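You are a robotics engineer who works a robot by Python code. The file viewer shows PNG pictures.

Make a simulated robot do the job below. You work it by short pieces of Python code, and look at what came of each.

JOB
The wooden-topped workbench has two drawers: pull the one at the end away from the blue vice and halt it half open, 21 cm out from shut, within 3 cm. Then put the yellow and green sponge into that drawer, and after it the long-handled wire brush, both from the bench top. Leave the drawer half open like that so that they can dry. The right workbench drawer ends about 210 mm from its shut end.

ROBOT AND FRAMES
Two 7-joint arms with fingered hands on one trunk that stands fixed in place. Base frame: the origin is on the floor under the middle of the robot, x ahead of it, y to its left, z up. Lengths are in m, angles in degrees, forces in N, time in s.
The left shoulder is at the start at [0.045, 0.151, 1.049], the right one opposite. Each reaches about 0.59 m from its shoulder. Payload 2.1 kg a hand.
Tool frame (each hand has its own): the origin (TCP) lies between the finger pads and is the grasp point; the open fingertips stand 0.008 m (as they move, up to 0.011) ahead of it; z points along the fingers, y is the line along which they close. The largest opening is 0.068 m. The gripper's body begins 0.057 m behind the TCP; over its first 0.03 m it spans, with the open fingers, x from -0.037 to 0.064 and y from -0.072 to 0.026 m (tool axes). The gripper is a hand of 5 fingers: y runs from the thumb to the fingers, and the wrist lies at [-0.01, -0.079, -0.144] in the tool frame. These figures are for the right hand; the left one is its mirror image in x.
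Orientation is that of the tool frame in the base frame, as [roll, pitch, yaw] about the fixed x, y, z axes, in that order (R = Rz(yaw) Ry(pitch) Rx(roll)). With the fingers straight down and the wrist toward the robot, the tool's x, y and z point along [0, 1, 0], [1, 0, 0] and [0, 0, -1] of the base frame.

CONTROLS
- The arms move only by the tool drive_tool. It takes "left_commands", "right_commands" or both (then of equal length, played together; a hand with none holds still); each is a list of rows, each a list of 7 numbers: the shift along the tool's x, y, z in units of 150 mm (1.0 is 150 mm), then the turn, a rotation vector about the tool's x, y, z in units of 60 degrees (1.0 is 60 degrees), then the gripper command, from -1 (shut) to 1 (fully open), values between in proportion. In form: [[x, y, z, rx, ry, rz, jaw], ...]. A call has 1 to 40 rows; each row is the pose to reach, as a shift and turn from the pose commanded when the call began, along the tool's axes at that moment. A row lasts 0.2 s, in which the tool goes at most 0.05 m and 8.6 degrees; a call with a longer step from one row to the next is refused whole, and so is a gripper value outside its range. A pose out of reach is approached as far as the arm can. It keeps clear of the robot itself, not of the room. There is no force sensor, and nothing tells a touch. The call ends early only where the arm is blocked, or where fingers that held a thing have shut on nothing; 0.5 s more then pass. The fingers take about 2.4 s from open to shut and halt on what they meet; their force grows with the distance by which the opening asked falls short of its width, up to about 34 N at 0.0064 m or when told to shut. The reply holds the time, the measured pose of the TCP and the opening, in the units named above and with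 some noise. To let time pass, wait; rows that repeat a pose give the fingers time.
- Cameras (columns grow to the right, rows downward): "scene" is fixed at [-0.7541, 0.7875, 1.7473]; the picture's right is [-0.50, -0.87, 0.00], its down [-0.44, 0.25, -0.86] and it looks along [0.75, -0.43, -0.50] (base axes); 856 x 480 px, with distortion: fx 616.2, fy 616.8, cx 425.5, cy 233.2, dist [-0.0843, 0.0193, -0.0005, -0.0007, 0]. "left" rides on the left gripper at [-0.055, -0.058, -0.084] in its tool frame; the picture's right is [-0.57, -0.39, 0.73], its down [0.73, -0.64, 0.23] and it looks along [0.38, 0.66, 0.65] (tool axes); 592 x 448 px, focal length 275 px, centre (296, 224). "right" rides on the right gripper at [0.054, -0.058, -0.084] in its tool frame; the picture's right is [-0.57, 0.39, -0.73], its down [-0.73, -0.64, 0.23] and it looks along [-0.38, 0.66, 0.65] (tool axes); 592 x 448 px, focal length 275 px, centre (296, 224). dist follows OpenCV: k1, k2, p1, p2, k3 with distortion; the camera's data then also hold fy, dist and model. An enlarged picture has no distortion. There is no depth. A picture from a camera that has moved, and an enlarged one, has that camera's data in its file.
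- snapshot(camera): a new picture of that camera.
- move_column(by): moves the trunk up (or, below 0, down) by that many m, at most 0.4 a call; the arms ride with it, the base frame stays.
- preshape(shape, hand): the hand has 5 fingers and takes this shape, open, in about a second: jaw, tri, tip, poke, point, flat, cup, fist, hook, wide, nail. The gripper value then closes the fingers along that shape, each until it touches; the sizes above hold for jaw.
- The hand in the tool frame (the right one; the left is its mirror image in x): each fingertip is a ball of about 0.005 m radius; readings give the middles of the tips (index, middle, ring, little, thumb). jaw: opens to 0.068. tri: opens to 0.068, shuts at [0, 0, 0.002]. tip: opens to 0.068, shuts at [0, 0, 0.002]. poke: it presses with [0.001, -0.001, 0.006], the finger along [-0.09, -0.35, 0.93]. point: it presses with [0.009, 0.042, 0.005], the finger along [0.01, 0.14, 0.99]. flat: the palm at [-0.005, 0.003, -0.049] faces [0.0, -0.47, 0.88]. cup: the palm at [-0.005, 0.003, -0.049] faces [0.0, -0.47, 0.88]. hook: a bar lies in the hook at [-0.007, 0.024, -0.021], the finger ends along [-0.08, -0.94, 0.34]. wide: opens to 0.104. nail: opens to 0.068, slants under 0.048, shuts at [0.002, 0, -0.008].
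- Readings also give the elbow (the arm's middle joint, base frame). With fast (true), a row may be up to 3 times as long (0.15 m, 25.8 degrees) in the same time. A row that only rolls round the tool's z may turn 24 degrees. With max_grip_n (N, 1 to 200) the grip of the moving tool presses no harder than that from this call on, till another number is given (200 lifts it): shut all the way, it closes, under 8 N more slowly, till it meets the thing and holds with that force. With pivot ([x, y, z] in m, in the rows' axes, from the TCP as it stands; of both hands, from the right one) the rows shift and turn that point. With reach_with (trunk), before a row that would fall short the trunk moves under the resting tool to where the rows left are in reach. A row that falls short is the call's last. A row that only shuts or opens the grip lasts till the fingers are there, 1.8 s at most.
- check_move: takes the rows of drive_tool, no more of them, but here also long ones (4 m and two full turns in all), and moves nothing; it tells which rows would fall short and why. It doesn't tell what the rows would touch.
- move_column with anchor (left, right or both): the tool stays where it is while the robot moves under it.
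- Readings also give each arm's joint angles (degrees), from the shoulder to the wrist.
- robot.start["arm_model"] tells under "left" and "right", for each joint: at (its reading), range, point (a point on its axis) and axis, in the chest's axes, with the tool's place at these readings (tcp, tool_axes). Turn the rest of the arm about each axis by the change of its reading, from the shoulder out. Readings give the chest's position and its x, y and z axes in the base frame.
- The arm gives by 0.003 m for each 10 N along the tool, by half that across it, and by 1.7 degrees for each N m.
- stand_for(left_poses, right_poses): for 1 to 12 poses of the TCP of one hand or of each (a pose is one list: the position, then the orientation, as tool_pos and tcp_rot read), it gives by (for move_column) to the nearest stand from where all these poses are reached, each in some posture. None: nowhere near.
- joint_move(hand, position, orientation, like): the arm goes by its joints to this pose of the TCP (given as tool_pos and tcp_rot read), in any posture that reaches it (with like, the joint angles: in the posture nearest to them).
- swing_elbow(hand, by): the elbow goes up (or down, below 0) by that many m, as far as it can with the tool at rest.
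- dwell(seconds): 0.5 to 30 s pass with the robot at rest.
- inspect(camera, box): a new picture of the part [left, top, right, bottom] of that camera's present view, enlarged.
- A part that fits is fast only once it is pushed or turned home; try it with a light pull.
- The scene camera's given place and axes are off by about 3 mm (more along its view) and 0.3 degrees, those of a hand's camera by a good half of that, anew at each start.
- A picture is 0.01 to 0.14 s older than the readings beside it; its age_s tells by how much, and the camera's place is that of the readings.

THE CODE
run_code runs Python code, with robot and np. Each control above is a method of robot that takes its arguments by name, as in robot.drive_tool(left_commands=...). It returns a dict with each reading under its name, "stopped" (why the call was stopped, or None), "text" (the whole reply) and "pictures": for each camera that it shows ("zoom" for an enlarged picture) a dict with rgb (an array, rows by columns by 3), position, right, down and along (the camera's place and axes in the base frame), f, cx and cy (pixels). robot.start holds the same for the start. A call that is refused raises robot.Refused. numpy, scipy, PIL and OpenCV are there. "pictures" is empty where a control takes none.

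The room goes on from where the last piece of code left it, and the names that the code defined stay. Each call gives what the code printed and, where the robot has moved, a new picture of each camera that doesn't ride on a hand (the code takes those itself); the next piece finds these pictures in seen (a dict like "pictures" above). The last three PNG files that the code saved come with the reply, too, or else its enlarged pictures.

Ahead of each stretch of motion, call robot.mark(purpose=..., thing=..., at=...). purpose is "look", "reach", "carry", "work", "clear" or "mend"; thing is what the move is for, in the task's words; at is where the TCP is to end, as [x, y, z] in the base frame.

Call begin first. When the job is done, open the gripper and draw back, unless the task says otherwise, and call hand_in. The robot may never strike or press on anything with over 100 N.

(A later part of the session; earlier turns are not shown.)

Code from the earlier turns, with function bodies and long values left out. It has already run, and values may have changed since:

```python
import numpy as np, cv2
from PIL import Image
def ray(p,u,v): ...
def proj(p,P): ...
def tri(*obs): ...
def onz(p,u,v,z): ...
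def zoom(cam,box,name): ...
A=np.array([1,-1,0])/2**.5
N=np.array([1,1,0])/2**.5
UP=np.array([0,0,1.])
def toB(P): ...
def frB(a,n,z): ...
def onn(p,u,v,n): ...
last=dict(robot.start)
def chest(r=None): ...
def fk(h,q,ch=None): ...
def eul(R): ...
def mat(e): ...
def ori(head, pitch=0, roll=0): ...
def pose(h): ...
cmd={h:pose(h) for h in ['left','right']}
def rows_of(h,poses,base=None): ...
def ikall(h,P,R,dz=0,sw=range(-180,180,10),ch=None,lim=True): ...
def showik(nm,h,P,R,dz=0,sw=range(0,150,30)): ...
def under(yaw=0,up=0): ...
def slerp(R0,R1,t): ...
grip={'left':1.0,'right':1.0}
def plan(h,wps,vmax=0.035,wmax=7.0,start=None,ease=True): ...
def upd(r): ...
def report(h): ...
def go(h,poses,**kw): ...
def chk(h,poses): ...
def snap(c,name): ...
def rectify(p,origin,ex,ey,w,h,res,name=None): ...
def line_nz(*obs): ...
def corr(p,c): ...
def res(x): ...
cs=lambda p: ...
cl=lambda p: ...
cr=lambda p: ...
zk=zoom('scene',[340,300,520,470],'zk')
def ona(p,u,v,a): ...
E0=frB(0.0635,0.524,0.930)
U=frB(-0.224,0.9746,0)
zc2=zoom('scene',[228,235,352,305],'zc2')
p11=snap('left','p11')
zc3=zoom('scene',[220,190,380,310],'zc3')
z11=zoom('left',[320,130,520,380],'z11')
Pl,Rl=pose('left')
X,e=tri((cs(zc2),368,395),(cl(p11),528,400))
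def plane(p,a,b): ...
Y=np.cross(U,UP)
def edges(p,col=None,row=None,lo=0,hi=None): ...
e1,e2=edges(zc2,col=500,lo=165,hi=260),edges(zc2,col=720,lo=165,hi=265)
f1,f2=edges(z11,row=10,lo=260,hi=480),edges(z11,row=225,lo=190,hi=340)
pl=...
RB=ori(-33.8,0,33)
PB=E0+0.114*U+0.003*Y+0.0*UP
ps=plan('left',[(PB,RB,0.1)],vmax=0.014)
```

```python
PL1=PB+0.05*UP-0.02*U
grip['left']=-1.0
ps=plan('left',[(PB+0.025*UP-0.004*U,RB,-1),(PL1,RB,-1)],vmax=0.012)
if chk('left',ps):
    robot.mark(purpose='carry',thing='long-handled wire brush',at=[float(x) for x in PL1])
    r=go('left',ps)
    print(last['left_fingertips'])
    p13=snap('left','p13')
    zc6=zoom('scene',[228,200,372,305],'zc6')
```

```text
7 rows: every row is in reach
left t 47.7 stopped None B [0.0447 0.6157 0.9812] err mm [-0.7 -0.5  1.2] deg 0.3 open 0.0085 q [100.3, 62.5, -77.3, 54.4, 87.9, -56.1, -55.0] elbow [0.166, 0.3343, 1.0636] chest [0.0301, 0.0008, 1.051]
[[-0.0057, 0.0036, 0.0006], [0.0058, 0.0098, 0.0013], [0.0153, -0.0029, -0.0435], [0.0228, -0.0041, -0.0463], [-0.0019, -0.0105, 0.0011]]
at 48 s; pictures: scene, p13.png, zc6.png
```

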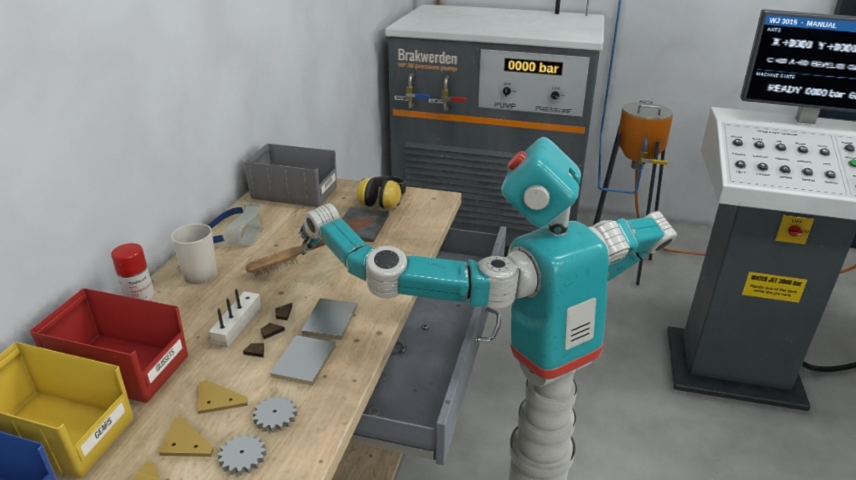

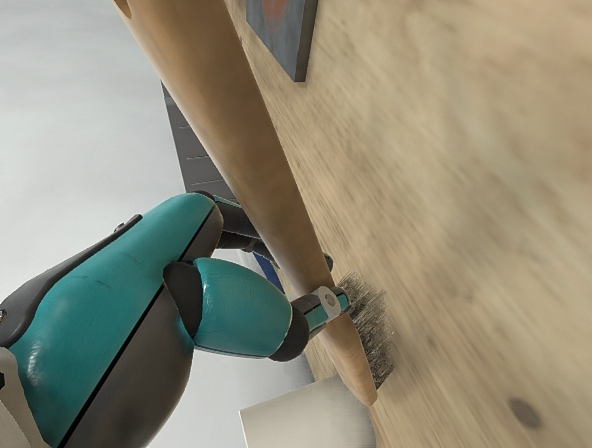

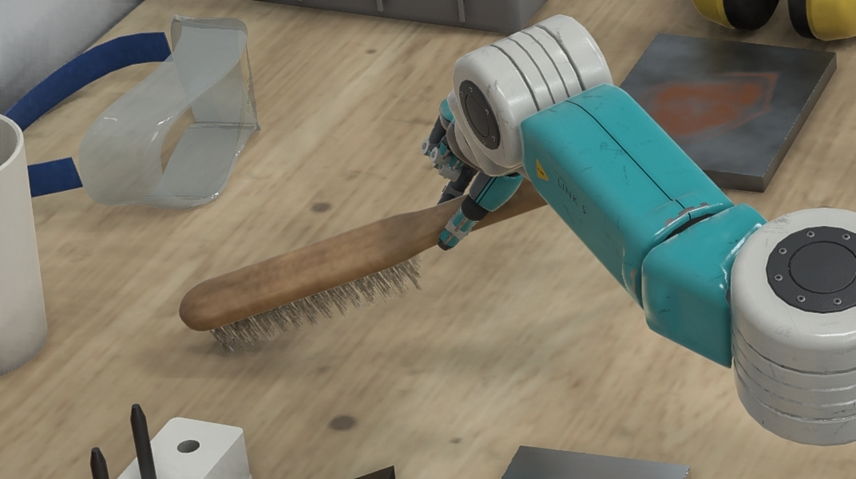

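```python
def midplane(p,l1,l2):
    a,da=plane(p,*l1);b,db=plane(p,*l2)
    if a@b<0:b=-b
    n=a+b;n/=np.linalg.norm(n);return n,n@p['position']
def axis2(pa,pb,P):
    d=np.cross(pa[0],pb[0]);d/=np.linalg.norm(d)
    X=np.linalg.solve([pa[0],pb[0],d],[pa[1],pb[1],d@P]);return X,d
Pl,Rl=pose('left')
X,d=axis2(plane(cs(zc6),(205,304),(445,220)),midplane(cl(p13),((160,85),(235,203)),((232,20),(310,220))),Pl)
if d@U<0:d=-d
print('axis pt tool',(Rl.T@(X-Pl)).round(4),'dir tool',(Rl.T@d).round(3),'dir B',toB(d),'droop',np.degrees(np.arcsin(-d[2])))
for s in [-0.114,-0.08,-0.06,-0.04,0.154]: print(s,(Rl.T@(X+s*d-Pl)).round(3),toB(X+s*d))
z13=zoom('left',[120,80,400,350],'z13')
zc7=zoom('scene',[285,200,355,265],'zc7')
```

```text
axis pt tool [ 0.0009 -0.0017 -0.0008] dir tool [ 0.576 -0.072  0.814] dir B [-0.2536  0.8947 -0.3676] droop 21.566047723464877
-0.114 [-0.065  0.006 -0.094] [0.0719 0.5137 1.0242]
-0.08 [-0.045  0.004 -0.066] [0.0633 0.5441 1.0117]
-0.06 [-0.034  0.003 -0.05 ] [0.0582 0.562  1.0044]
-0.04 [-0.022  0.001 -0.033] [0.0531 0.5799 0.997 ]
0.154 [ 0.09  -0.013  0.125] [0.0039 0.7535 0.9257]
at 48 s; pictures: z13.png, zc7.png
```

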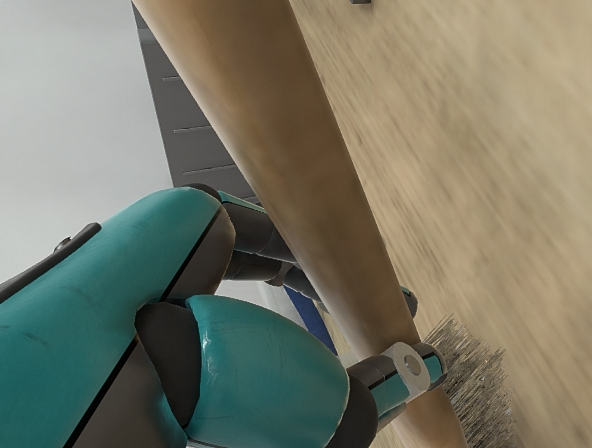

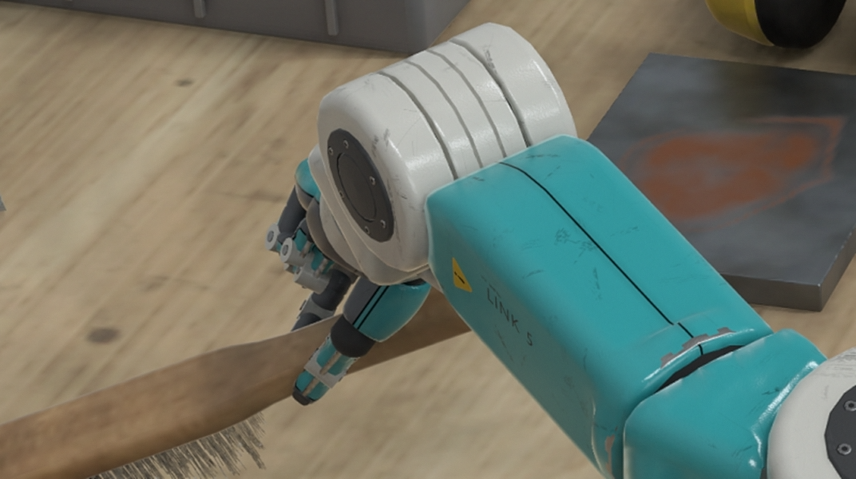

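```python
PL2=PL1+0.065*UP-0.02*U
ps=plan('left',[(PL1+0.03*UP,RB,-1),(PL2,RB,-1)],vmax=0.012)
if chk('left',ps):
    robot.mark(purpose='carry',thing='long-handled wire brush',at=[float(x) for x in PL2])
    r=go('left',ps)
    print(last['left_fingertips'])
    p14=snap('left','p14')
    zc8=zoom('scene',[228,175,392,305],'zc8')
```

```text
8 rows: every row is in reach
left t 49.7 stopped None B [0.0496 0.5962 1.0456] err mm [-0.3 -0.6  0.6] deg 0.3 open 0.0071 q [110.9, 60.6, -75.5, 56.4, 83.1, -68.3, -50.4] elbow [0.1648, 0.3281, 1.0857] chest [0.0302, 0.0008, 1.051]
[[-0.0054, 0.0005, 0.0001], [0.0042, 0.014, 0.0031], [0.0153, -0.0029, -0.0435], [0.0228, -0.0041, -0.0463], [0.0105, -0.007, -0.0013]]
at 50 s; pictures: scene, p14.png, zc8.png
```

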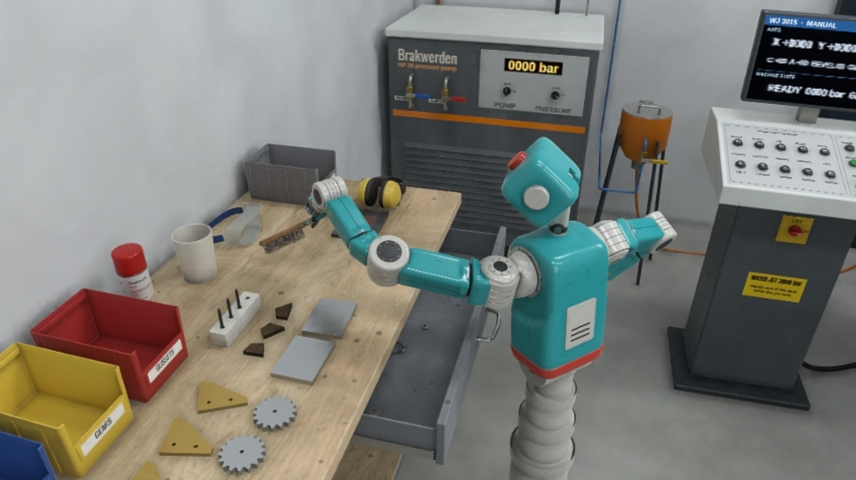

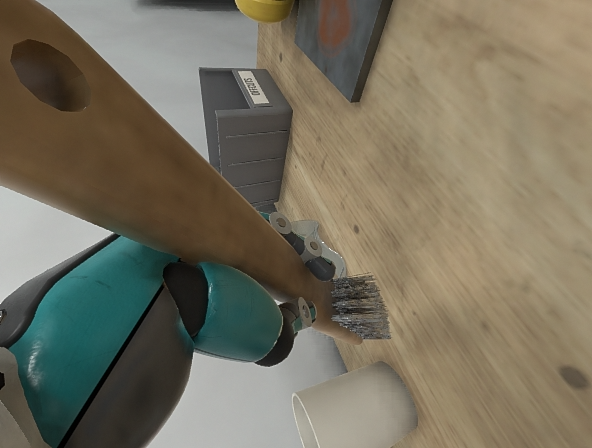

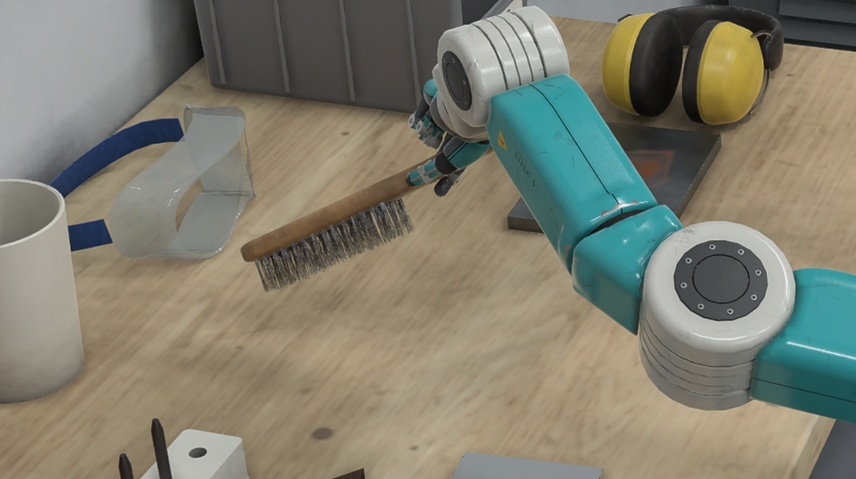

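```python
p15=snap('left','p15')
print('change',np.abs(p15['rgb'].astype(float)-p14['rgb']).mean())
z15=zoom('left',[250,200,430,370],'z15')
zc9=zoom('scene',[250,200,340,265],'zc9')
Pl,Rl=pose('left')
X,d=axis2(plane(cs(zc8),(246,251),(410,181)),midplane(cl(p14),((0,185),(180,257)),((50,0),(270,225))),Pl)
if d@U<0:d=-d
print('axis pt tool',(Rl.T@(X-Pl)).round(4),'dir tool',(Rl.T@d).round(3),'dir B',toB(d),'droop',np.degrees(np.arcsin(-d[2])))
for s in [-0.114,-0.08,-0.06,-0.04,0.154]: print(s,(Rl.T@(X+s*d-Pl)).round(3),toB(X+s*d))
T,e=tri((cs(zc8),241,253),(cl(p14),361,342));print('tip',toB(T),e,(Rl.T@(T-Pl)).round(3))
T,e=tri((cs(zc8),412,230),(cl(p14),374,274));print('bristle rear',toB(T),e,(Rl.T@(T-Pl)).round(3))
T,e=tri((cs(zc8),265,291),(cl(p14),390,338));print('bristle front',toB(T),e,(Rl.T@(T-Pl)).round(3))
```

```text
change 5.374850436373874
axis pt tool [ 0.0043  0.0049 -0.0032] dir tool [0.428 0.194 0.883] dir B [ 0.0242  0.8623 -0.5058] droop 30.383853632986778
-0.114 [-0.044 -0.017 -0.104] [0.0512 0.5007 1.1083]
-0.08 [-0.03  -0.011 -0.074] [0.052  0.53   1.0911]
-0.06 [-0.021 -0.007 -0.056] [0.0525 0.5472 1.081 ]
-0.04 [-0.013 -0.003 -0.038] [0.053  0.5645 1.0709]
0.154 [0.07  0.035 0.133] [0.0577 0.7318 0.9727]
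tip [0.0368 0.7348 0.9749] [0.0023, 0.0023] [0.077 0.015 0.135]
bristle rear [0.0513 0.6166 1.0046] [0.001, 0.001] [-0.006  0.006  0.045]
bristle front [0.0286 0.7164 0.956 ] [0.0001, 0.0001] [0.053 0.003 0.142]
at 50 s; pictures: p15.png, z15.png, zc9.png
```

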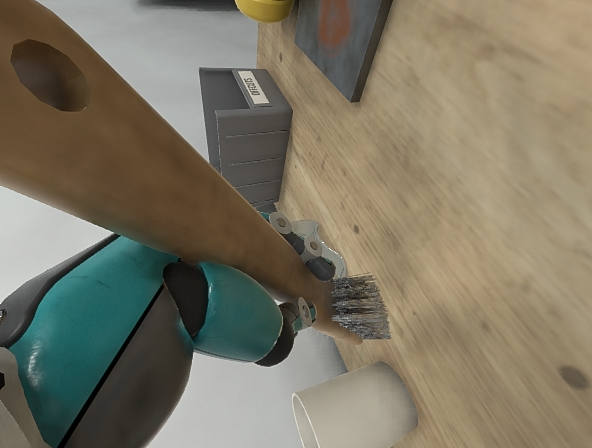

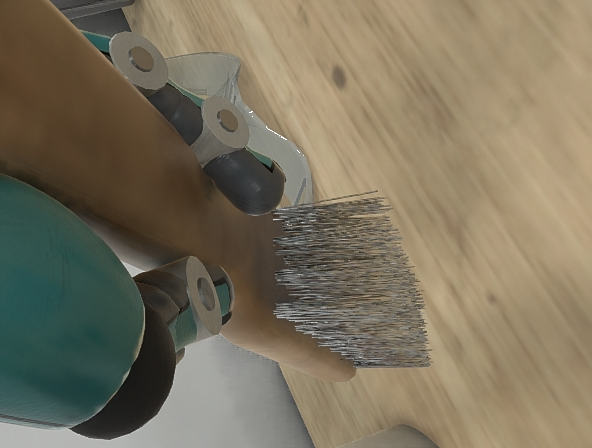

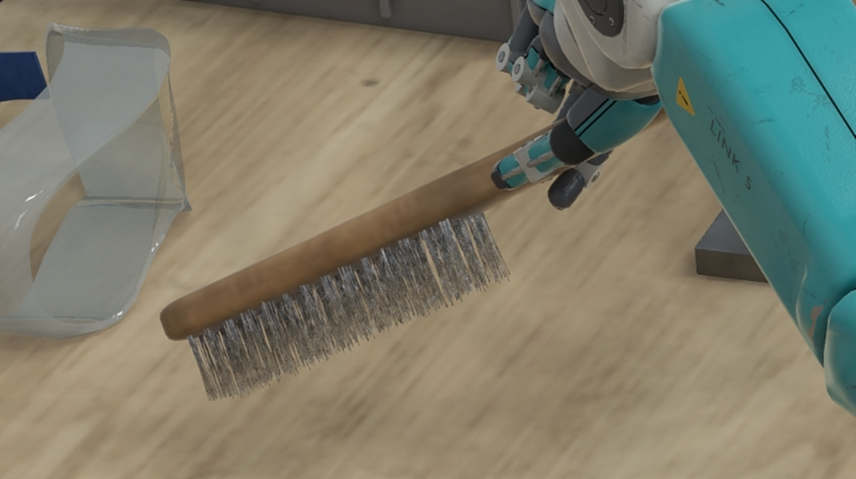

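```python
Xt=np.array([0.004,0.003,-0.003]);dt=np.array([0.076,0.019,0.135])-Xt;dt/=np.linalg.norm(dt)
ut=Rl.T@UP;ut=ut-dt*(ut@dt);ut/=np.linalg.norm(ut);lt=np.cross(dt,ut)
print(dt.round(3),ut.round(3),lt.round(3))
def Rbrush(psi,droop,phi):
    # psi: head direction, degrees anticlockwise from +N
    h=-np.sin(np.radians(psi))*A+np.cos(np.radians(psi))*N
    d=h*np.cos(np.radians(droop))-UP*np.sin(np.radians(droop));u=h*np.sin(np.radians(droop))+UP*np.cos(np.radians(droop));l=np.cross(d,u)
    u2=u*np.cos(np.radians(phi))+l*np.sin(np.radians(phi))
    return np.c_[d,u2,np.cross(d,u2)]@np.c_[dt,ut,lt].T
bt=-ut*np.cos(np.radians(30))-lt*np.sin(np.radians(30));wt=np.cross(dt,bt)
def mkbrush(): return {'tip':(Xt+0.143*dt,0.014),'end':(Xt-0.103*dt,0.012),'br1':(Xt+0.145*dt+0.031*bt+0.012*wt,0),'br2':(Xt+0.145*dt+0.031*bt-0.012*wt,0),'br3':(Xt+0.028*dt+0.031*bt+0.012*wt,0),'br4':(Xt+0.028*dt+0.031*bt-0.012*wt,0)}
BR=mkbrush()
HAND={'cam':([-0.058,-0.063,-0.089],0.013),'wrist':([0.01,-0.079,-0.144],0.042),'flange':([0.01,-0.048,-0.103],0.03),'iMCP':([-0.005,0.016,-0.054],0.011),'lMCP':([0.029,0.014,-0.058],0.011),'iPIP':([-0.007,0.027,-0.023],0.007),'mPIP':([0.005,0.035,-0.023],0.007),'itip':([-0.0055,0.001,0],0.006),'thumb':([0,-0.032,-0.04],0.012),'lPIP':([0.029,0.015,-0.025],0.007)}
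ZF=0.745
def boxd(n,z,n0,n1,z0,z1): return np.hypot(max(n0-n,0,n-n1),max(z0-z,0,z-z1))
def clear(P,R,parts):
    out={}
    for k,(v,r) in parts.items():
        a,n,z=toB(P+R@np.array(v))
        for o,dd in [('top',boxd(n,z,0.35,2,0.855,0.898)),('front',boxd(n,z,0.19,0.211,0.73,0.858)),('floor',z-ZF),('side',boxd(a,z,-0.29,-0.265,0.73,0.85))]:
            if o not in out or dd-r<out[o][0]: out[o]=(round(float(dd-r),3),k)
    return out
print('clamp',toB(onz(cs(zk),357,137,0.752)),toB(onz(cs(zk),335,130,0.752)),'side wall',toB(onz(cs(zk),340,337,0.835)))
dB=Rl@dt;print('psi now',np.degrees(np.arctan2(-dB@A,dB@N)),np.degrees(np.arcsin(-dB[2])))
for psi,dr,phi,a,z in [(96,28,0,-0.075,0.99),(96,27,4,-0.075,0.90),(96,25,8,-0.07,0.836),(96,15,20,-0.062,0.808),(96,4,32,-0.057,0.778)]:
    R=Rbrush(psi,dr,phi);P=frB(a,0.281,z)
    print(z,clear(P,R,{**BR,**HAND}))
    for dz in [0.14,0.18]:
        d,o=ikall('left',P,R,dz=dz,sw=[0,30,60,90,120])
        print('  ',dz,round(d,3),[(x[0],x[1].astype(int).tolist()) for x in o if x[1][5]<0])
```

```text
[0.46  0.102 0.882] [ 0.882  0.059 -0.467] [-0.1    0.993 -0.063]
clamp [0.0132 0.3618 0.752 ] [0.017  0.3831 0.752 ] side wall [-0.2835  0.2846  0.835 ]
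psi now 4.673324482794634 29.168584240137434
0.99 {'top': (0.071, 'tip'), 'front': (0.061, 'br1'), 'floor': (0.153, 'br2'), 'side': (0.085, 'tip')}
   0.14 0.14 []
   0.18 0.165 []
0.9 {'top': (0.031, 'mPIP'), 'front': (0.033, 'br1'), 'floor': (0.065, 'br2'), 'side': (0.047, 'tip')}
   0.14 0.203 [(0, [-20, 0, 0, 137, -50, -107, 26]), (120, [89, 51, -143, 137, 52, -103, 144])]
   0.18 0.236 [(0, [-22, 0, 0, 126, -48, -99, 35]), (120, [78, 48, -138, 126, 47, -100, 143])]
0.836 {'top': (0.024, 'mPIP'), 'front': (0.022, 'cam'), 'floor': (0.005, 'br2'), 'side': (0.05, 'tip')}
   0.14 0.261 [(0, [-19, 0, 0, 118, -46, -97, 36]), (30, [-15, 24, -18, 118, -26, -113, 58]), (90, [37, 56, -90, 118, 28, -112, 115]), (120, [73, 45, -136, 118, 47, -95, 136])]
   0.18 0.296 [(0, [-17, 0, 0, 105, -45, -90, 43]), (30, [-13, 23, -21, 105, -26, -104, 63]), (60, [2, 41, -48, 105, -1, -110, 88]), (90, [33, 50, -90, 105, 24, -105, 114]), (120, [64, 41, -132, 105, 44, -91, 134])]
0.808 {'top': (0.024, 'lMCP'), 'front': (0.016, 'cam'), 'floor': (0.001, 'br2'), 'side': (0.051, 'tip')}
   0.14 0.306 [(0, [-10, 0, -1, 101, -44, -100, 28]), (30, [-5, 22, -22, 101, -20, -113, 49]), (90, [40, 47, -92, 101, 36, -106, 99]), (120, [68, 39, -132, 101, 57, -89, 115])]
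   0.18 0.341 [(0, [-6, 0, -1, 87, -44, -92, 36]), (30, [-2, 19, -25, 87, -20, -103, 54]), (60, [12, 35, -54, 87, 7, -106, 76]), (90, [36, 41, -91, 87, 33, -98, 96]), (120, [59, 34, -128, 87, 54, -84, 111])]
0.778 {'top': (0.034, 'lMCP'), 'front': (0.018, 'cam'), 'floor': (0.001, 'br2'), 'side': (0.052, 'tip')}
   0.14 0.361 [(0, [2, 0, -1, 77, -43, -101, 24]), (30, [7, 17, -26, 77, -15, -110, 41]), (60, [19, 31, -56, 77, 16, -110, 62]), (90, [40, 36, -91, 77, 43, -101, 79]), (120, [60, 30, -127, 77, 67, -85, 90])]
   0.18 0.396 [(0, [9, 0, -1, 55, -42, -91, 34]), (30, [13, 13, -29, 55, -15, -97, 46]), (60, [22, 22, -59, 55, 14, -97, 61]), (90, [37, 26, -91, 55, 41, -91, 73]), (120, [50, 22, -124, 55, 67, -79, 82])]
at 50 s; pictures: none, as the robot has not moved
```

```python
def wps_brush(a_in,a_end):
    return [(frB(0.075,0.45,1.04),Rbrush(25,27,0),-1),(frB(a_in,0.30,1.0),Rbrush(80,24,4),-1),(frB((a_in+a_end)/2,0.283,0.92),Rbrush(94,23,7),-1),(frB(a_end-0.01,0.281,0.828),Rbrush(96,22,10),-1),(frB(a_end,0.281,0.778),Rbrush(96,4,32),-1)]
for dz in [0.185]:
  for a_in,a_end in [(0.03,-0.06),(0.08,-0.06),(0.12,-0.06)]:
    print(dz,a_in,a_end)
    for P,R,g in [(cmd['left'][0],cmd['left'][1],0)]+wps_brush(a_in,a_end):
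        d,o=ikall('left',P,R,dz=dz,sw=[75,90,105,120,135],lim=False)
        print('  ',toB(P),round(d,3),[(x[0],x[1].astype(int).tolist()) for x in o if x[1][5]<0 and x[0] in (90,120)],[x[3] for x in o if x[1][5]<0])
W=wps_brush(0.08,-0.06)
print(robot.stand_for(left_poses=[[float(x) for x in list(P)+list(eul(R))] for P,R,g in W])['text'])
print(robot.stand_for(left_poses=[[float(x) for x in list(P)+list(eul(R))] for P,R,g in W[-2:]])['text'])
```

```text
0.185 0.03 -0.06
   [0.0498 0.5968 1.045 ] 0.384 [(90, [76, 65, -76, 63, 86, -34, -49]), (120, [109, 62, -132, 63, 118, -18, -56])] [61, 61, 41, 15, 4]
   [0.075 0.45  1.04 ] 0.249 [(90, [67, 71, -76, 122, 25, -74, 36]), (120, [126, 61, -147, 122, 28, -62, 62])] [22, 22, 22, 0, 16]
   [0.03 0.3  1.  ] 0.226 [(90, [77, 42, -103, 129, 55, -128, 115]), (120, [106, 29, -135, 129, 72, -103, 129])] [-24, -13, -1, 12, 1]
   [-0.015  0.283  0.92 ] 0.259 [(90, [61, 45, -105, 118, 47, -118, 122]), (120, [88, 32, -139, 118, 66, -96, 137])] [-12, -3, 7, 8]
   [-0.07   0.281  0.828] 0.313 [(90, [33, 46, -91, 99, 26, -103, 110]), (120, [61, 38, -131, 99, 46, -89, 129])] [8, 12, 18, 16, 1]
   [-0.06   0.281  0.778] 0.399 [(90, [36, 25, -91, 53, 40, -89, 73]), (120, [49, 21, -123, 53, 66, -78, 81])] [22, 26, 31, 24, 9]
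0.185 0.08 -0.06
   [0.0498 0.5968 1.045 ] 0.384 [(90, [76, 65, -76, 63, 86, -34, -49]), (120, [109, 62, -132, 63, 118, -18, -56])] [61, 61, 41, 15, 4]
   [0.075 0.45  1.04 ] 0.249 [(90, [67, 71, -76, 122, 25, -74, 36]), (120, [126, 61, -147, 122, 28, -62, 62])] [22, 22, 22, 0, 16]
   [0.08 0.3  1.  ] 0.267 [(90, [80, 31, -102, 116, 58, -127, 112]), (120, [104, 20, -130, 116, 78, -102, 123])] [-22, -12, 0, 13, 6]
   [0.01  0.283 0.92 ] 0.274 [(90, [64, 39, -106, 113, 52, -117, 122]), (120, [89, 26, -137, 113, 71, -95, 135])] [-11, -2, 8, 10]
   [-0.07   0.281  0.828] 0.313 [(90, [33, 46, -91, 99, 26, -103, 110]), (120, [61, 38, -131, 99, 46, -89, 129])] [8, 12, 18, 16, 1]
   [-0.06   0.281  0.778] 0.399 [(90, [36, 25, -91, 53, 40, -89, 73]), (120, [49, 21, -123, 53, 66, -78, 81])] [22, 26, 31, 24, 9]
0.185 0.12 -0.06
   [0.0498 0.5968 1.045 ] 0.384 [(90, [76, 65, -76, 63, 86, -34, -49]), (120, [109, 62, -132, 63, 118, -18, -56])] [61, 61, 41, 15, 4]
   [0.075 0.45  1.04 ] 0.249 [(90, [67, 71, -76, 122, 25, -74, 36]), (120, [126, 61, -147, 122, 28, -62, 62])] [22, 22, 22, 0, 16]
   [0.12 0.3  1.  ] 0.302 [(90, [81, 22, -101, 103, 59, -125, 107]), (120, [103, 13, -127, 103, 80, -102, 116])] [-19, -10, 1, 13, 9]
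   [0.03  0.283 0.92 ] 0.288 [(90, [66, 35, -106, 108, 54, -117, 122]), (120, [89, 22, -136, 108, 74, -94, 133])] [-11, -2, 9, 11, 0]
   [-0.07   0.281  0.828] 0.313 [(90, [33, 46, -91, 99, 26, -103, 110]), (120, [61, 38, -131, 99, 46, -89, 129])] [8, 12, 18, 16, 1]
   [-0.06   0.281  0.778] 0.399 [(90, [36, 25, -91, 53, 40, -89, 73]), (120, [49, 21, -123, 53, 66, -78, 81])] [22, 26, 31, 24, 9]
by: 0.1
by: 0.1
at 50 s; pictures: scene
```

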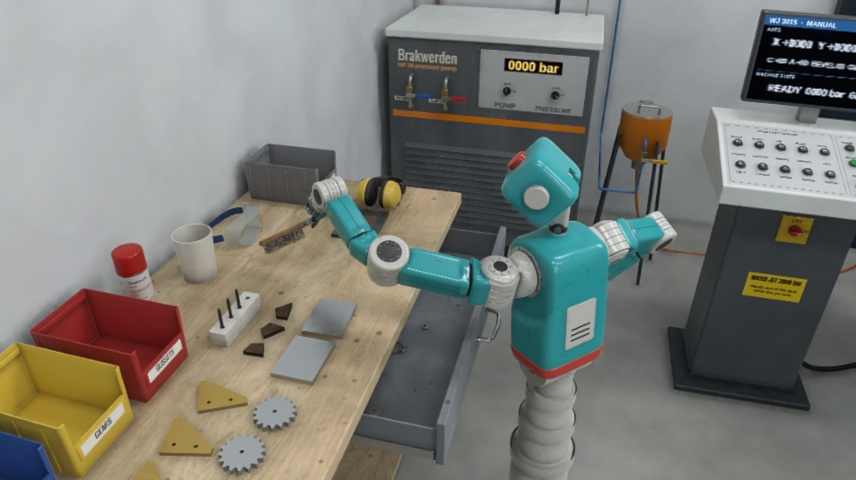

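```python
robot.mark(purpose='carry',thing='long-handled wire brush',at=[float(x) for x in frB(-0.06,0.281,0.778)])
r=robot.move_column(by=0.18,anchor='left');upd(r);print(r['text']);report('left')
cmd['right']=pose('right')
p16=snap('left','p16')
print('shoulder',toB(fk('left',last['left_joint angles'])[2][1]))
for a_in in [0.03,0.08]:
    W=wps_brush(a_in,-0.06)
    ps=plan('left',W,vmax=0.022,wmax=5.5);chk('left',ps)
```

```text
time: 52.8
left_tool_pos: [0.4566, 0.3861, 1.0429]
left_tcp_rot: [-180.0, -33.1, 56.4]
left_opening: 0.0005
left_shape: tri
left_fingertips: [[-0.0067, -0.0003, 0.0007], [0.005, -0.0028, -0.0024], [0.0161, -0.0015, -0.0438], [0.0228, -0.0041, -0.0463], [-0.0009, 0.0005, -0.0017]]
left_joint angles: [80.5, 62.1, -87.2, 58.0, 92.0, -32.5, -50.7]
left_elbow: [0.15, 0.3319, 1.2054]
right_tool_pos: [0.2331, -0.101, 0.9828]
right_tcp_rot: [-80.0, -0.3, -25.3]
right_opening: 0.0647
right_shape: jaw
right_fingertips: [[0.0039, 0.0348, 0.0031], [-0.007, 0.0389, 0.0019], [-0.0179, 0.0394, -0.0001], [-0.0294, 0.0375, -0.0119], [0.0001, -0.0391, 0.0014]]
right_joint angles: [49.4, 78.4, -105.8, 123.0, -141.1, -12.3, 2.6]
right_elbow: [0.0755, -0.3606, 1.1776]
trunk travel left (down, up): [-0.47, 0.434]
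chest position: [0.0138, 0.0006, 1.2295]
chest axes: [[0.999, 0.0, -0.0441], [0.0, 1.0, -0.0006], [0.0441, 0.0006, 0.999]]
left t 52.8 stopped None B [0.0499 0.5959 1.0429] err mm [ 0.  -0.9 -2.1] deg 0.2 open 0.0005 q [80.5, 62.1, -87.2, 58.0, 92.0, -32.5, -50.7] elbow [0.15, 0.3319, 1.2054] chest [0.0138, 0.0006, 1.2295]
shoulder [-0.0845  0.1265  1.2289]
33 rows: every row is in reach
34 rows: every row is in reach
at 53 s; pictures: scene, p16.png
```

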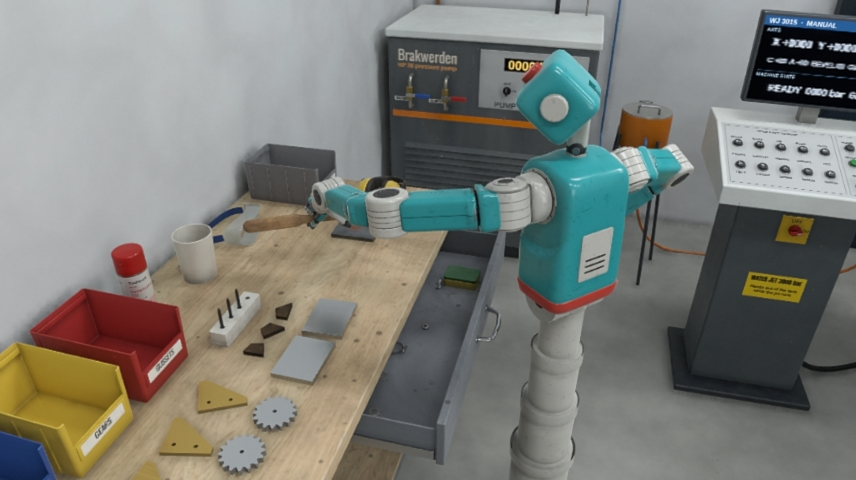

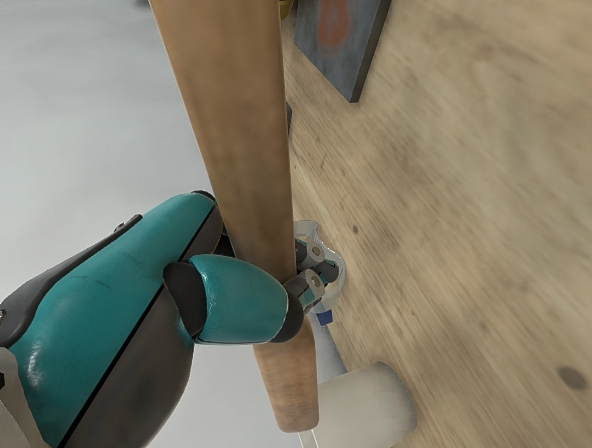

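```python
p17=snap('left','p17')
print('change',np.abs(cv2.GaussianBlur(p17['rgb'].astype(float)-p16['rgb'],(0,0),2)).max())
z17=zoom('left',[160,190,420,447],'z17')
zc10=zoom('scene',[230,170,370,260],'zc10')
p17r=snap('right','p17r')
```

```text
change 5.65876651660075
at 53 s; pictures: z17.png, zc10.png, p17r.png
```

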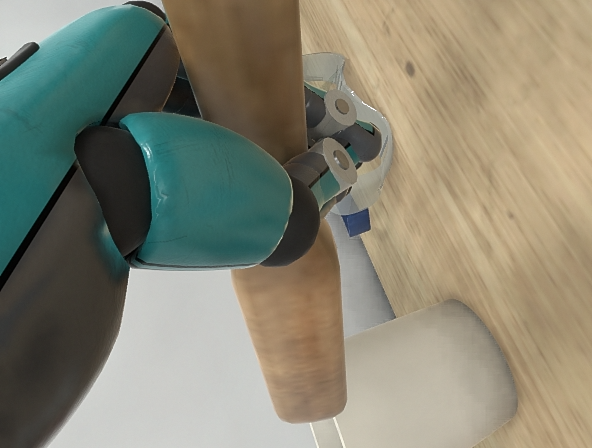

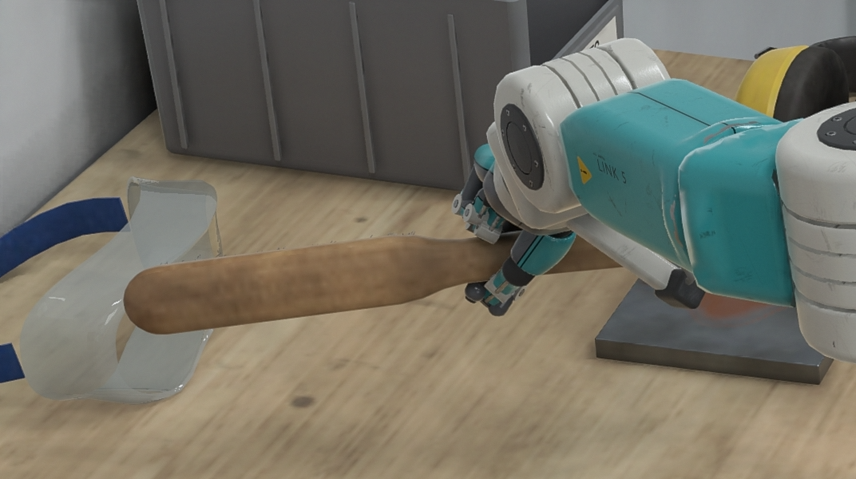

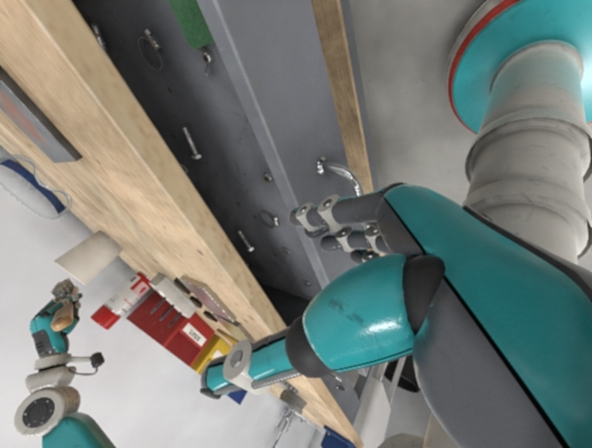

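```python
zr=zoom('right',[10,265,130,375],'zr')
Pl,Rl=pose('left')
X,d=axis2(plane(cs(zc10),(150,300),(480,259)),midplane(cl(p17),((150,2),(215,200)),((279,2),(293,220))),Pl)
if d@U<0:d=-d
print('axis pt tool',(Rl.T@(X-Pl)).round(4),'dir tool',(Rl.T@d).round(3),'dir B',toB(d),'droop',np.degrees(np.arcsin(-d[2])))
T,e=tri((cs(zc10),124,301),(cl(z17),311,415));print('tip',toB(T),e,(Rl.T@(T-Pl)).round(3),(T-X)@d)
im=zr['rgb'].copy()
for s in [-0.1,-0.05,0,0.05,0.1,0.16]:
    u,v=proj(cr(zr),X+s*d);cv2.circle(im,(int(u),int(v)),2,(255,0,0),-1);print(s,round(u),round(v))
Image.fromarray(im).save('zr.png')
```

```text
axis pt tool [ 0.0118 -0.0017 -0.0149] dir tool [ 0.767 -0.141  0.626] dir B [-0.3325  0.9372 -0.1053] droop 6.042203162267227
tip [-0.0021  0.7464  1.0446] [0.0001, 0.0001] [ 0.133 -0.021  0.085] 0.15819239660781045
-0.1 265 216
-0.05 275 186
0 284 161
0.05 291 140
0.1 297 122
0.16 303 103
at 53 s; pictures: zr.png
```

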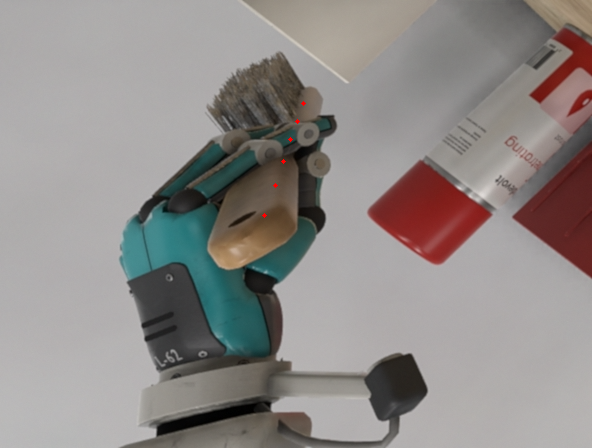

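```python
Xt=np.array([0.012,0.0005,-0.0165]);dt=np.array([0.133,-0.021,0.085])-Xt;dt/=np.linalg.norm(dt)
ut=Rl.T@UP;ut=ut-dt*(ut@dt);ut/=np.linalg.norm(ut);lt=np.cross(dt,ut)
def onplane(p,u,v,X,n):
    o,d_=ray(p,u,v);return o+d_*((X-o)@n)/(d_@n)
dW=Rl@dt;XW=Pl+Rl@Xt
for a_,b_,s in [((283,112),(262,68),0.08),((222,133),(206,108),0.03)]:
    b=Rl.T@(onplane(cr(zr),*b_,XW+s*dW,dW)-onplane(cr(zr),*a_,XW+s*dW,dW));print('roll',np.degrees(np.arctan2(b@lt,-b@ut)))
for nm,uv,s in [('end',(250,243),-0.105),('iPIP',(266,152),-0.015),('mPIP',(232,143),-0.005),('iMCP',(180,200),-0.04),('lMCP',(130,230),-0.015),('tips',(335,123),0),('cam',(393,385),-0.09),('camcorner',(425,392),-0.09),('camcorner2',(410,355),-0.09),('cable',(385,443),-0.1),('thumb',(320,225),-0.01)]:
    b=Rl.T@(onplane(cr(zr),*uv,XW+s*dW,dW)-XW);print(nm,'lat',round(b@lt,3),'up',round(b@ut,3))
for k,(v,r_) in HAND.items(): b=np.array(v)-Xt;print(k,round(b@dt,3),'lat',round(b@lt,3),'up',round(b@ut,3))
```

```text
roll 66.94888751344197
roll 71.87447085435592
end lat -0.004 up 0.005
iPIP lat 0.007 up -0.003
mPIP lat 0.017 up 0.003
iMCP lat 0.016 up 0.021
lMCP lat 0.017 up 0.043
tips lat -0.004 up -0.023
cam lat -0.081 up 0.02
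camcorner lat -0.092 up 0.016
camcorner2 lat -0.077 up 0.009
cable lat -0.092 up 0.033
thumb lat -0.031 up 0.008
cam -0.091 lat -0.076 up 0.012
wrist -0.072 lat -0.088 up 0.098
flange -0.05 lat -0.055 up 0.066
iMCP -0.039 lat 0.011 up 0.018
lMCP -0.015 lat 0.012 up 0.043
iPIP -0.022 lat 0.024 up -0.008
mPIP -0.014 lat 0.033 up -0.0
itip -0.003 lat -0.0 up -0.024
thumb -0.02 lat -0.035 up 0.011
lPIP 0.006 lat 0.016 up 0.017
at 53 s; pictures: none, as the robot has not moved
```

```python
bt=-ut*np.cos(np.radians(69))+lt*np.sin(np.radians(69));wt=np.cross(dt,bt);BR=mkbrush()
HAND['cam']=([-0.056,-0.064,-0.091],0.015)
OPEN={'itipO':([-0.006,0.027,0.003],0.006),'mtipO':([0.005,0.028,0.003],0.006),'ttipO':([0,-0.028,0.002],0.006),'mPIPO':([0.005,0.036,-0.023],0.007)}
ALL={**BR,**HAND,**OPEN}
for psi in [90,93,96,99]:
  for phi in [8,15,22]:
    R=Rbrush(psi,4,phi);best=None
    for n in np.arange(0.27,0.32,0.002):
        m=min((min(c['top'],c['front']) for c in [clear(frB(-0.055,n,z)-R@Xt,R,ALL) for z in np.arange(0.78,0.93,0.015)]))
        if best is None or m>best[0]: best=(m,round(n,3))
    P=frB(-0.055,best[1],0.78)-R@Xt
    d,o=ikall('left',P,R,sw=[90])
    print(psi,phi,best,clear(P,R,ALL)['floor'],clear(P,R,BR)['floor'],round(d,3),[x[1].astype(int).tolist() for x in o if x[1][5]<0])
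```

```text
90 8 ((0.001, 'mPIPO'), np.float64(0.308)) (-0.001, 'br1') (-0.001, 'br1') 0.364 [[23, 37, -85, 75, 7, -80, 96]]
90 15 ((0.006, 'mPIPO'), np.float64(0.304)) (-0.003, 'itipO') (-0.003, 'br1') 0.359 [[22, 39, -82, 77, 12, -77, 89]]
90 22 ((0.01, 'cam'), np.float64(0.302)) (-0.005, 'itipO') (-0.005, 'br1') 0.358 [[22, 41, -79, 78, 18, -74, 81]]
93 8 ((0.002, 'wrist'), np.float64(0.306)) (-0.001, 'br1') (-0.001, 'br1') 0.366 [[24, 37, -86, 74, 10, -81, 98]]
93 15 ((0.008, 'mPIPO'), np.float64(0.302)) (-0.003, 'itipO') (-0.003, 'br1') 0.361 [[23, 39, -83, 77, 15, -78, 91]]
93 22 ((0.011, 'lMCP'), np.float64(0.3)) (-0.005, 'itipO') (-0.005, 'br1') 0.359 [[22, 41, -79, 78, 20, -75, 83]]
96 8 ((0.002, 'wrist'), np.float64(0.304)) (-0.001, 'br1') (-0.001, 'br1') 0.367 [[25, 36, -87, 73, 13, -82, 100]]
96 15 ((0.011, 'cam'), np.float64(0.298)) (-0.003, 'itipO') (-0.003, 'br1') 0.361 [[24, 38, -84, 76, 17, -79, 94]]
96 22 ((0.013, 'cam'), np.float64(0.296)) (-0.005, 'itipO') (-0.005, 'br1') 0.359 [[23, 40, -80, 77, 22, -76, 86]]
99 8 ((0.004, 'wrist'), np.float64(0.302)) (-0.001, 'br1') (-0.001, 'br1') 0.368 [[26, 36, -88, 73, 15, -83, 101]]
99 15 ((0.012, 'mPIPO'), np.float64(0.296)) (-0.003, 'itipO') (-0.003, 'br1') 0.363 [[25, 38, -85, 76, 19, -80, 96]]
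99 22 ((0.016, 'cam'), np.float64(0.294)) (-0.005, 'itipO') (-0.005, 'br1') 0.361 [[24, 40, -80, 77, 24, -76, 88]]
at 53 s; pictures: none, as the robot has not moved
```

```python
def bp(a,n,z,psi,dr,phi,g=-1):
    R=Rbrush(psi,dr,phi);return (frB(a,n,z)-R@Xt,R,g)
dB=Rl@dt;print('psi now',np.degrees(np.arctan2(-dB@A,dB@N)),np.degrees(np.arcsin(-dB[2])),toB(Pl+Rl@Xt))
W=[bp(0.03,0.44,1.04,52,7,6),bp(-0.02,0.315,0.975,90,5,16),bp(-0.04,0.295,0.925,99,4,19)]
ps=plan('left',W,vmax=0.022,wmax=5.5)
for P,R,g in ps[::2]: print(toB(P),clear(P,R,{**BR,**HAND}))
tail=[bp(-0.045,0.295,z,99,3,19) for z in [0.88,0.83,0.783]]
if chk('left',ps+tail):
    robot.mark(purpose='carry',thing='long-handled wire brush',at=[float(x) for x in tail[-1][0]])
    r=go('left',ps)
    print(last['left_fingertips'])
    p18=snap('left','p18')
    zc11=zoom('scene',[330,200,550,420],'zc11')
    p18r=snap('right','p18r')
```

```text
psi now 19.207886647898654 6.828086598411607 [0.0501 0.597  1.0633]
[0.0496 0.5882 1.0448] {'top': (0.127, 'br1'), 'front': (0.341, 'cam'), 'floor': (0.28, 'br1'), 'side': (0.316, 'tip')}
[0.0474 0.5494 1.0418] {'top': (0.123, 'br1'), 'front': (0.309, 'cam'), 'floor': (0.276, 'br1'), 'side': (0.3, 'tip')}
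[0.043  0.5069 1.0354] {'top': (0.116, 'br1'), 'front': (0.276, 'cam'), 'floor': (0.269, 'br1'), 'side': (0.279, 'tip')}
[0.0358 0.4652 1.0267] {'top': (0.107, 'br1'), 'front': (0.247, 'cam'), 'floor': (0.26, 'br1'), 'side': (0.256, 'tip')}
[0.0257 0.4247 1.0164] {'top': (0.096, 'br1'), 'front': (0.223, 'cam'), 'floor': (0.249, 'br1'), 'side': (0.229, 'tip')}
[0.0144 0.3856 1.0035] {'top': (0.083, 'br1'), 'front': (0.202, 'cam'), 'floor': (0.236, 'br1'), 'side': (0.203, 'tip')}
[0.0016 0.3482 0.9866] {'top': (0.066, 'br1'), 'front': (0.179, 'itip'), 'floor': (0.219, 'br1'), 'side': (0.176, 'br1')}
[-0.0145  0.3156  0.9634] {'top': (0.044, 'br1'), 'front': (0.14, 'itip'), 'floor': (0.197, 'br1'), 'side': (0.143, 'br1')}
[-0.0316  0.2956  0.9295] {'top': (0.037, 'mPIP'), 'front': (0.098, 'tip'), 'floor': (0.164, 'br1'), 'side': (0.107, 'br1')}
[-0.039   0.2878  0.9059] {'top': (0.021, 'mPIP'), 'front': (0.07, 'tip'), 'floor': (0.141, 'br1'), 'side': (0.089, 'br1')}
22 rows: every row is in reach
left t 57.8 stopped None B [-0.0381  0.2877  0.9058] err mm [ 0.9 -0.1 -0.1] deg 0.2 open 0.0002 q [51.9, 59.5, -97.2, 123.1, 41.0, -102.0, 102.5] elbow [0.1266, 0.3252, 1.1412] chest [0.0112, 0.0009, 1.2303]
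[[-0.0053, -0.0019, 0.0006], [0.0064, -0.0037, 0.0003], [0.0161, -0.0015, -0.0438], [0.0228, -0.0041, -0.0463], [-0.0004, 0.0012, -0.0015]]
at 58 s; pictures: scene, p18.png, zc11.png, p18r.png
```

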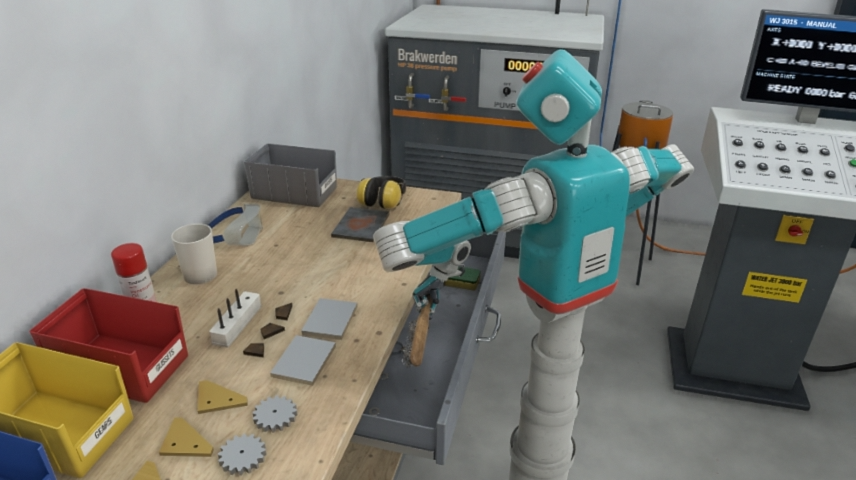

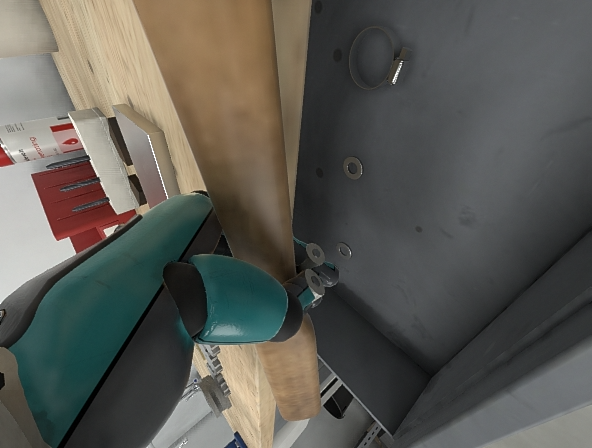

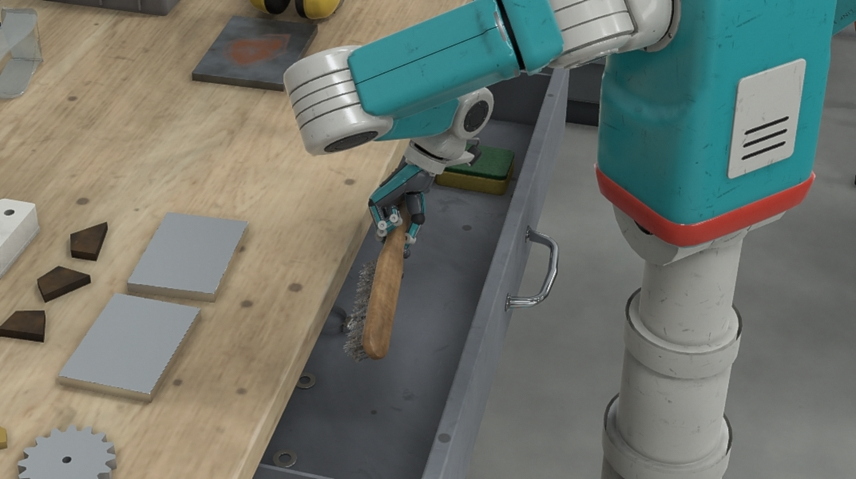

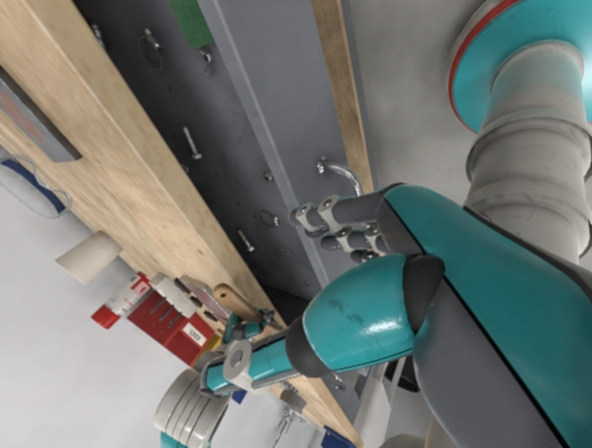

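```python
Pl,Rl=pose('left')
T,e=tri((cs(zc11),376,350),(cl(p18),302,416));print('tip',toB(T),e,(Rl.T@(T-Pl)).round(3))
print('washers',[toB(tri((cs(zc11),*a_),(cl(p18),*b_))[0]) for a_,b_ in [((304,381),(352,168)),((285,459),(344,250))]],'spot',toB(tri((cs(zc11),374,412),(cl(p18),419,229))[0]))
print('corner',toB(onz(cl(p18),431,376,0.745)))
print('knuckle',toB(onz(cs(zc11),368,205,0.93)))
zc12=zoom('scene',[380,230,500,380],'zc12')
im=zc12['rgb'].copy()
for k,(v,r_) in {**BR,**HAND}.items():
    Q=Pl+Rl@np.array(v);u,v_=proj(cs(zc12),Q);cv2.circle(im,(int(u),int(v_)),max(1,int(r_*zc12['f']/np.linalg.norm(Q-zc12['position']))),(255,0,0),1)
Image.fromarray(im).save('zc12.png')
```

```text
tip [-0.1904  0.2739  0.9083] [0.0011, 0.0011] [ 0.126 -0.015  0.085]
washers [array([-0.0859,  0.3839,  0.7483]), array([-0.1953,  0.3677,  0.7476])] spot [-0.1089  0.2994  0.7472]
corner [-0.2826  0.2129  0.745 ]
knuckle [-0.0016  0.3367  0.93  ]
at 58 s; pictures: zc12.png
```

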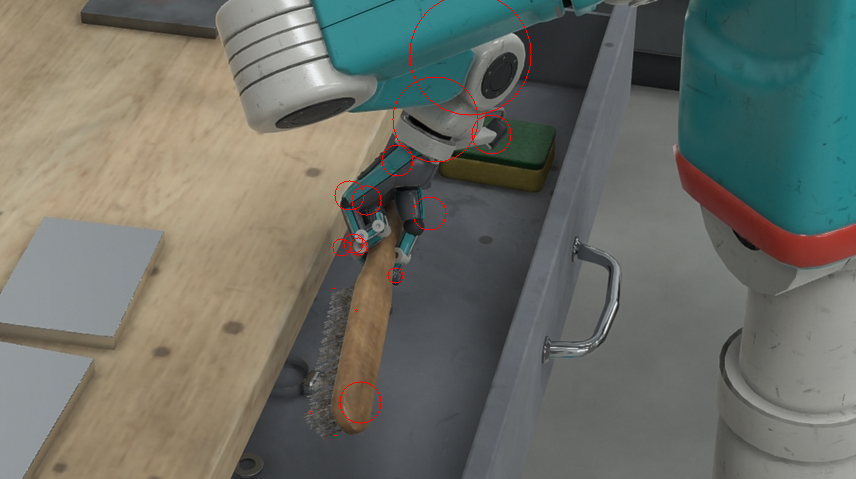

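```python
Wd=bp(-0.045,0.2955,0.785,99,2,19)
ps=plan('left',[Wd],vmax=0.017)
if chk('left',ps):
    robot.mark(purpose='carry',thing='long-handled wire brush',at=[float(x) for x in Wd[0]])
    r=go('left',ps)
    print(last['left_fingertips'])
    p19=snap('left','p19')
    zc13=zoom('scene',[350,260,520,420],'zc13')
```

```text
10 rows: every row is in reach
left t 60.5 stopped None B [-0.0448  0.2881  0.7677] err mm [-0.2 -0.2  1.8] deg 0.2 open 0.0002 q [37.3, 36.9, -102.0, 75.9, 33.5, -76.5, 99.1] elbow [0.1313, 0.2602, 1.0742] chest [0.0133, -0.0005, 1.2315]
[[-0.0053, -0.0019, 0.0006], [0.0061, -0.0043, -0.0007], [0.0161, -0.0015, -0.0438], [0.0228, -0.0041, -0.0463], [-0.0012, 0.0011, -0.0007]]
at 61 s; pictures: scene, p19.png, zc13.png
```

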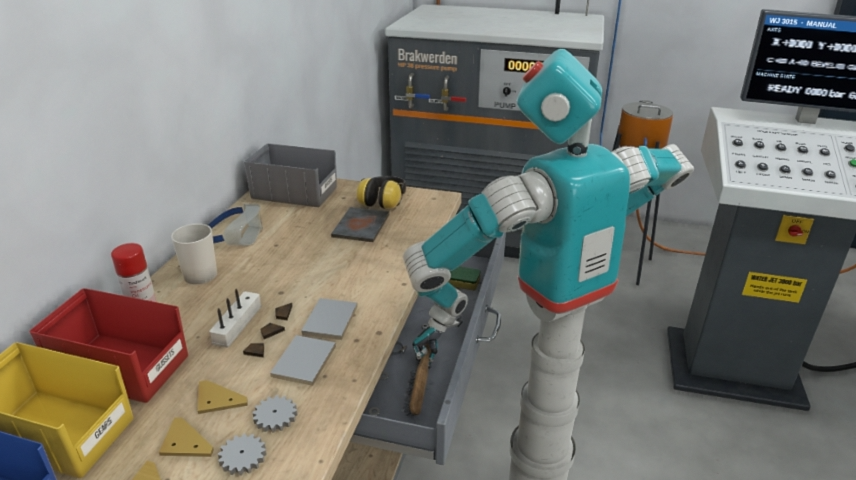

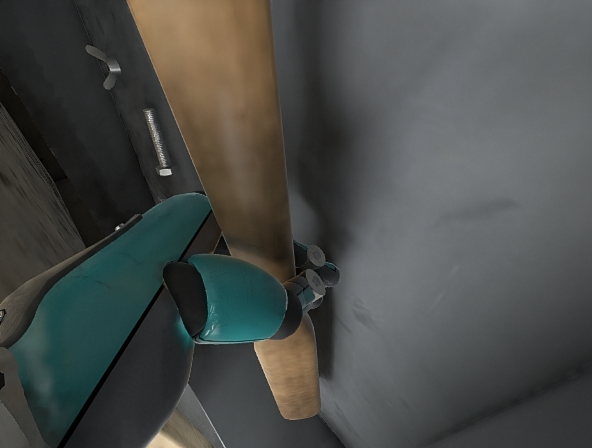

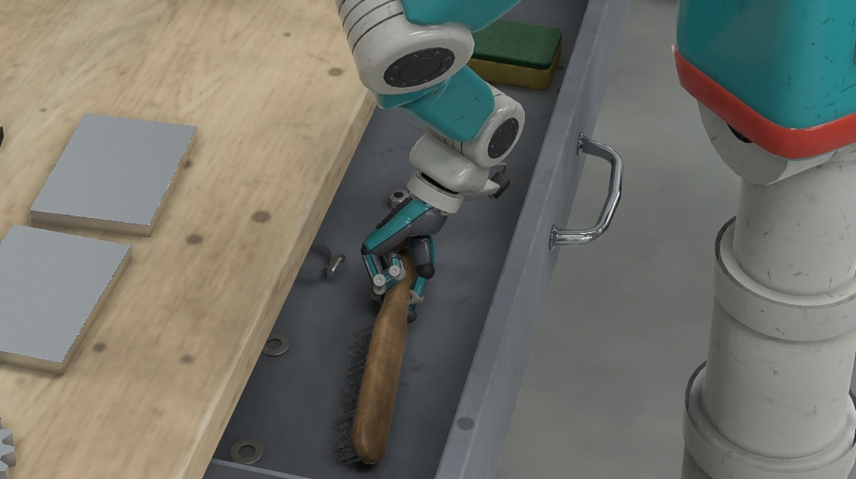

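```python
Pd,Rd,_=Wd
robot.mark(purpose='clear',thing='long-handled wire brush',at=[float(x) for x in Pd+0.19*UP])
r=go('left',[(Pd,Rd,0.55)])
print(last['left_fingertips'])
p20=snap('left','p20')
zc14=zoom('scene',[350,270,520,430],'zc14')
```

```text
left t 62.0 stopped None B [-0.0447  0.2882  0.768 ] err mm [-0.  -0.   2.1] deg 0.3 open 0.0515 q [37.3, 37.1, -102.0, 76.2, 33.4, -76.4, 99.3] elbow [0.1313, 0.2626, 1.0726] chest [0.0132, -0.0006, 1.2315]
[[-0.0052, 0.0307, 0.0021], [0.0059, 0.0307, 0.0019], [0.0166, -0.005, -0.0367], [0.0234, -0.0057, -0.0402], [0.0001, -0.0313, 0.0016]]
at 62 s; pictures: scene, p20.png, zc14.png
```

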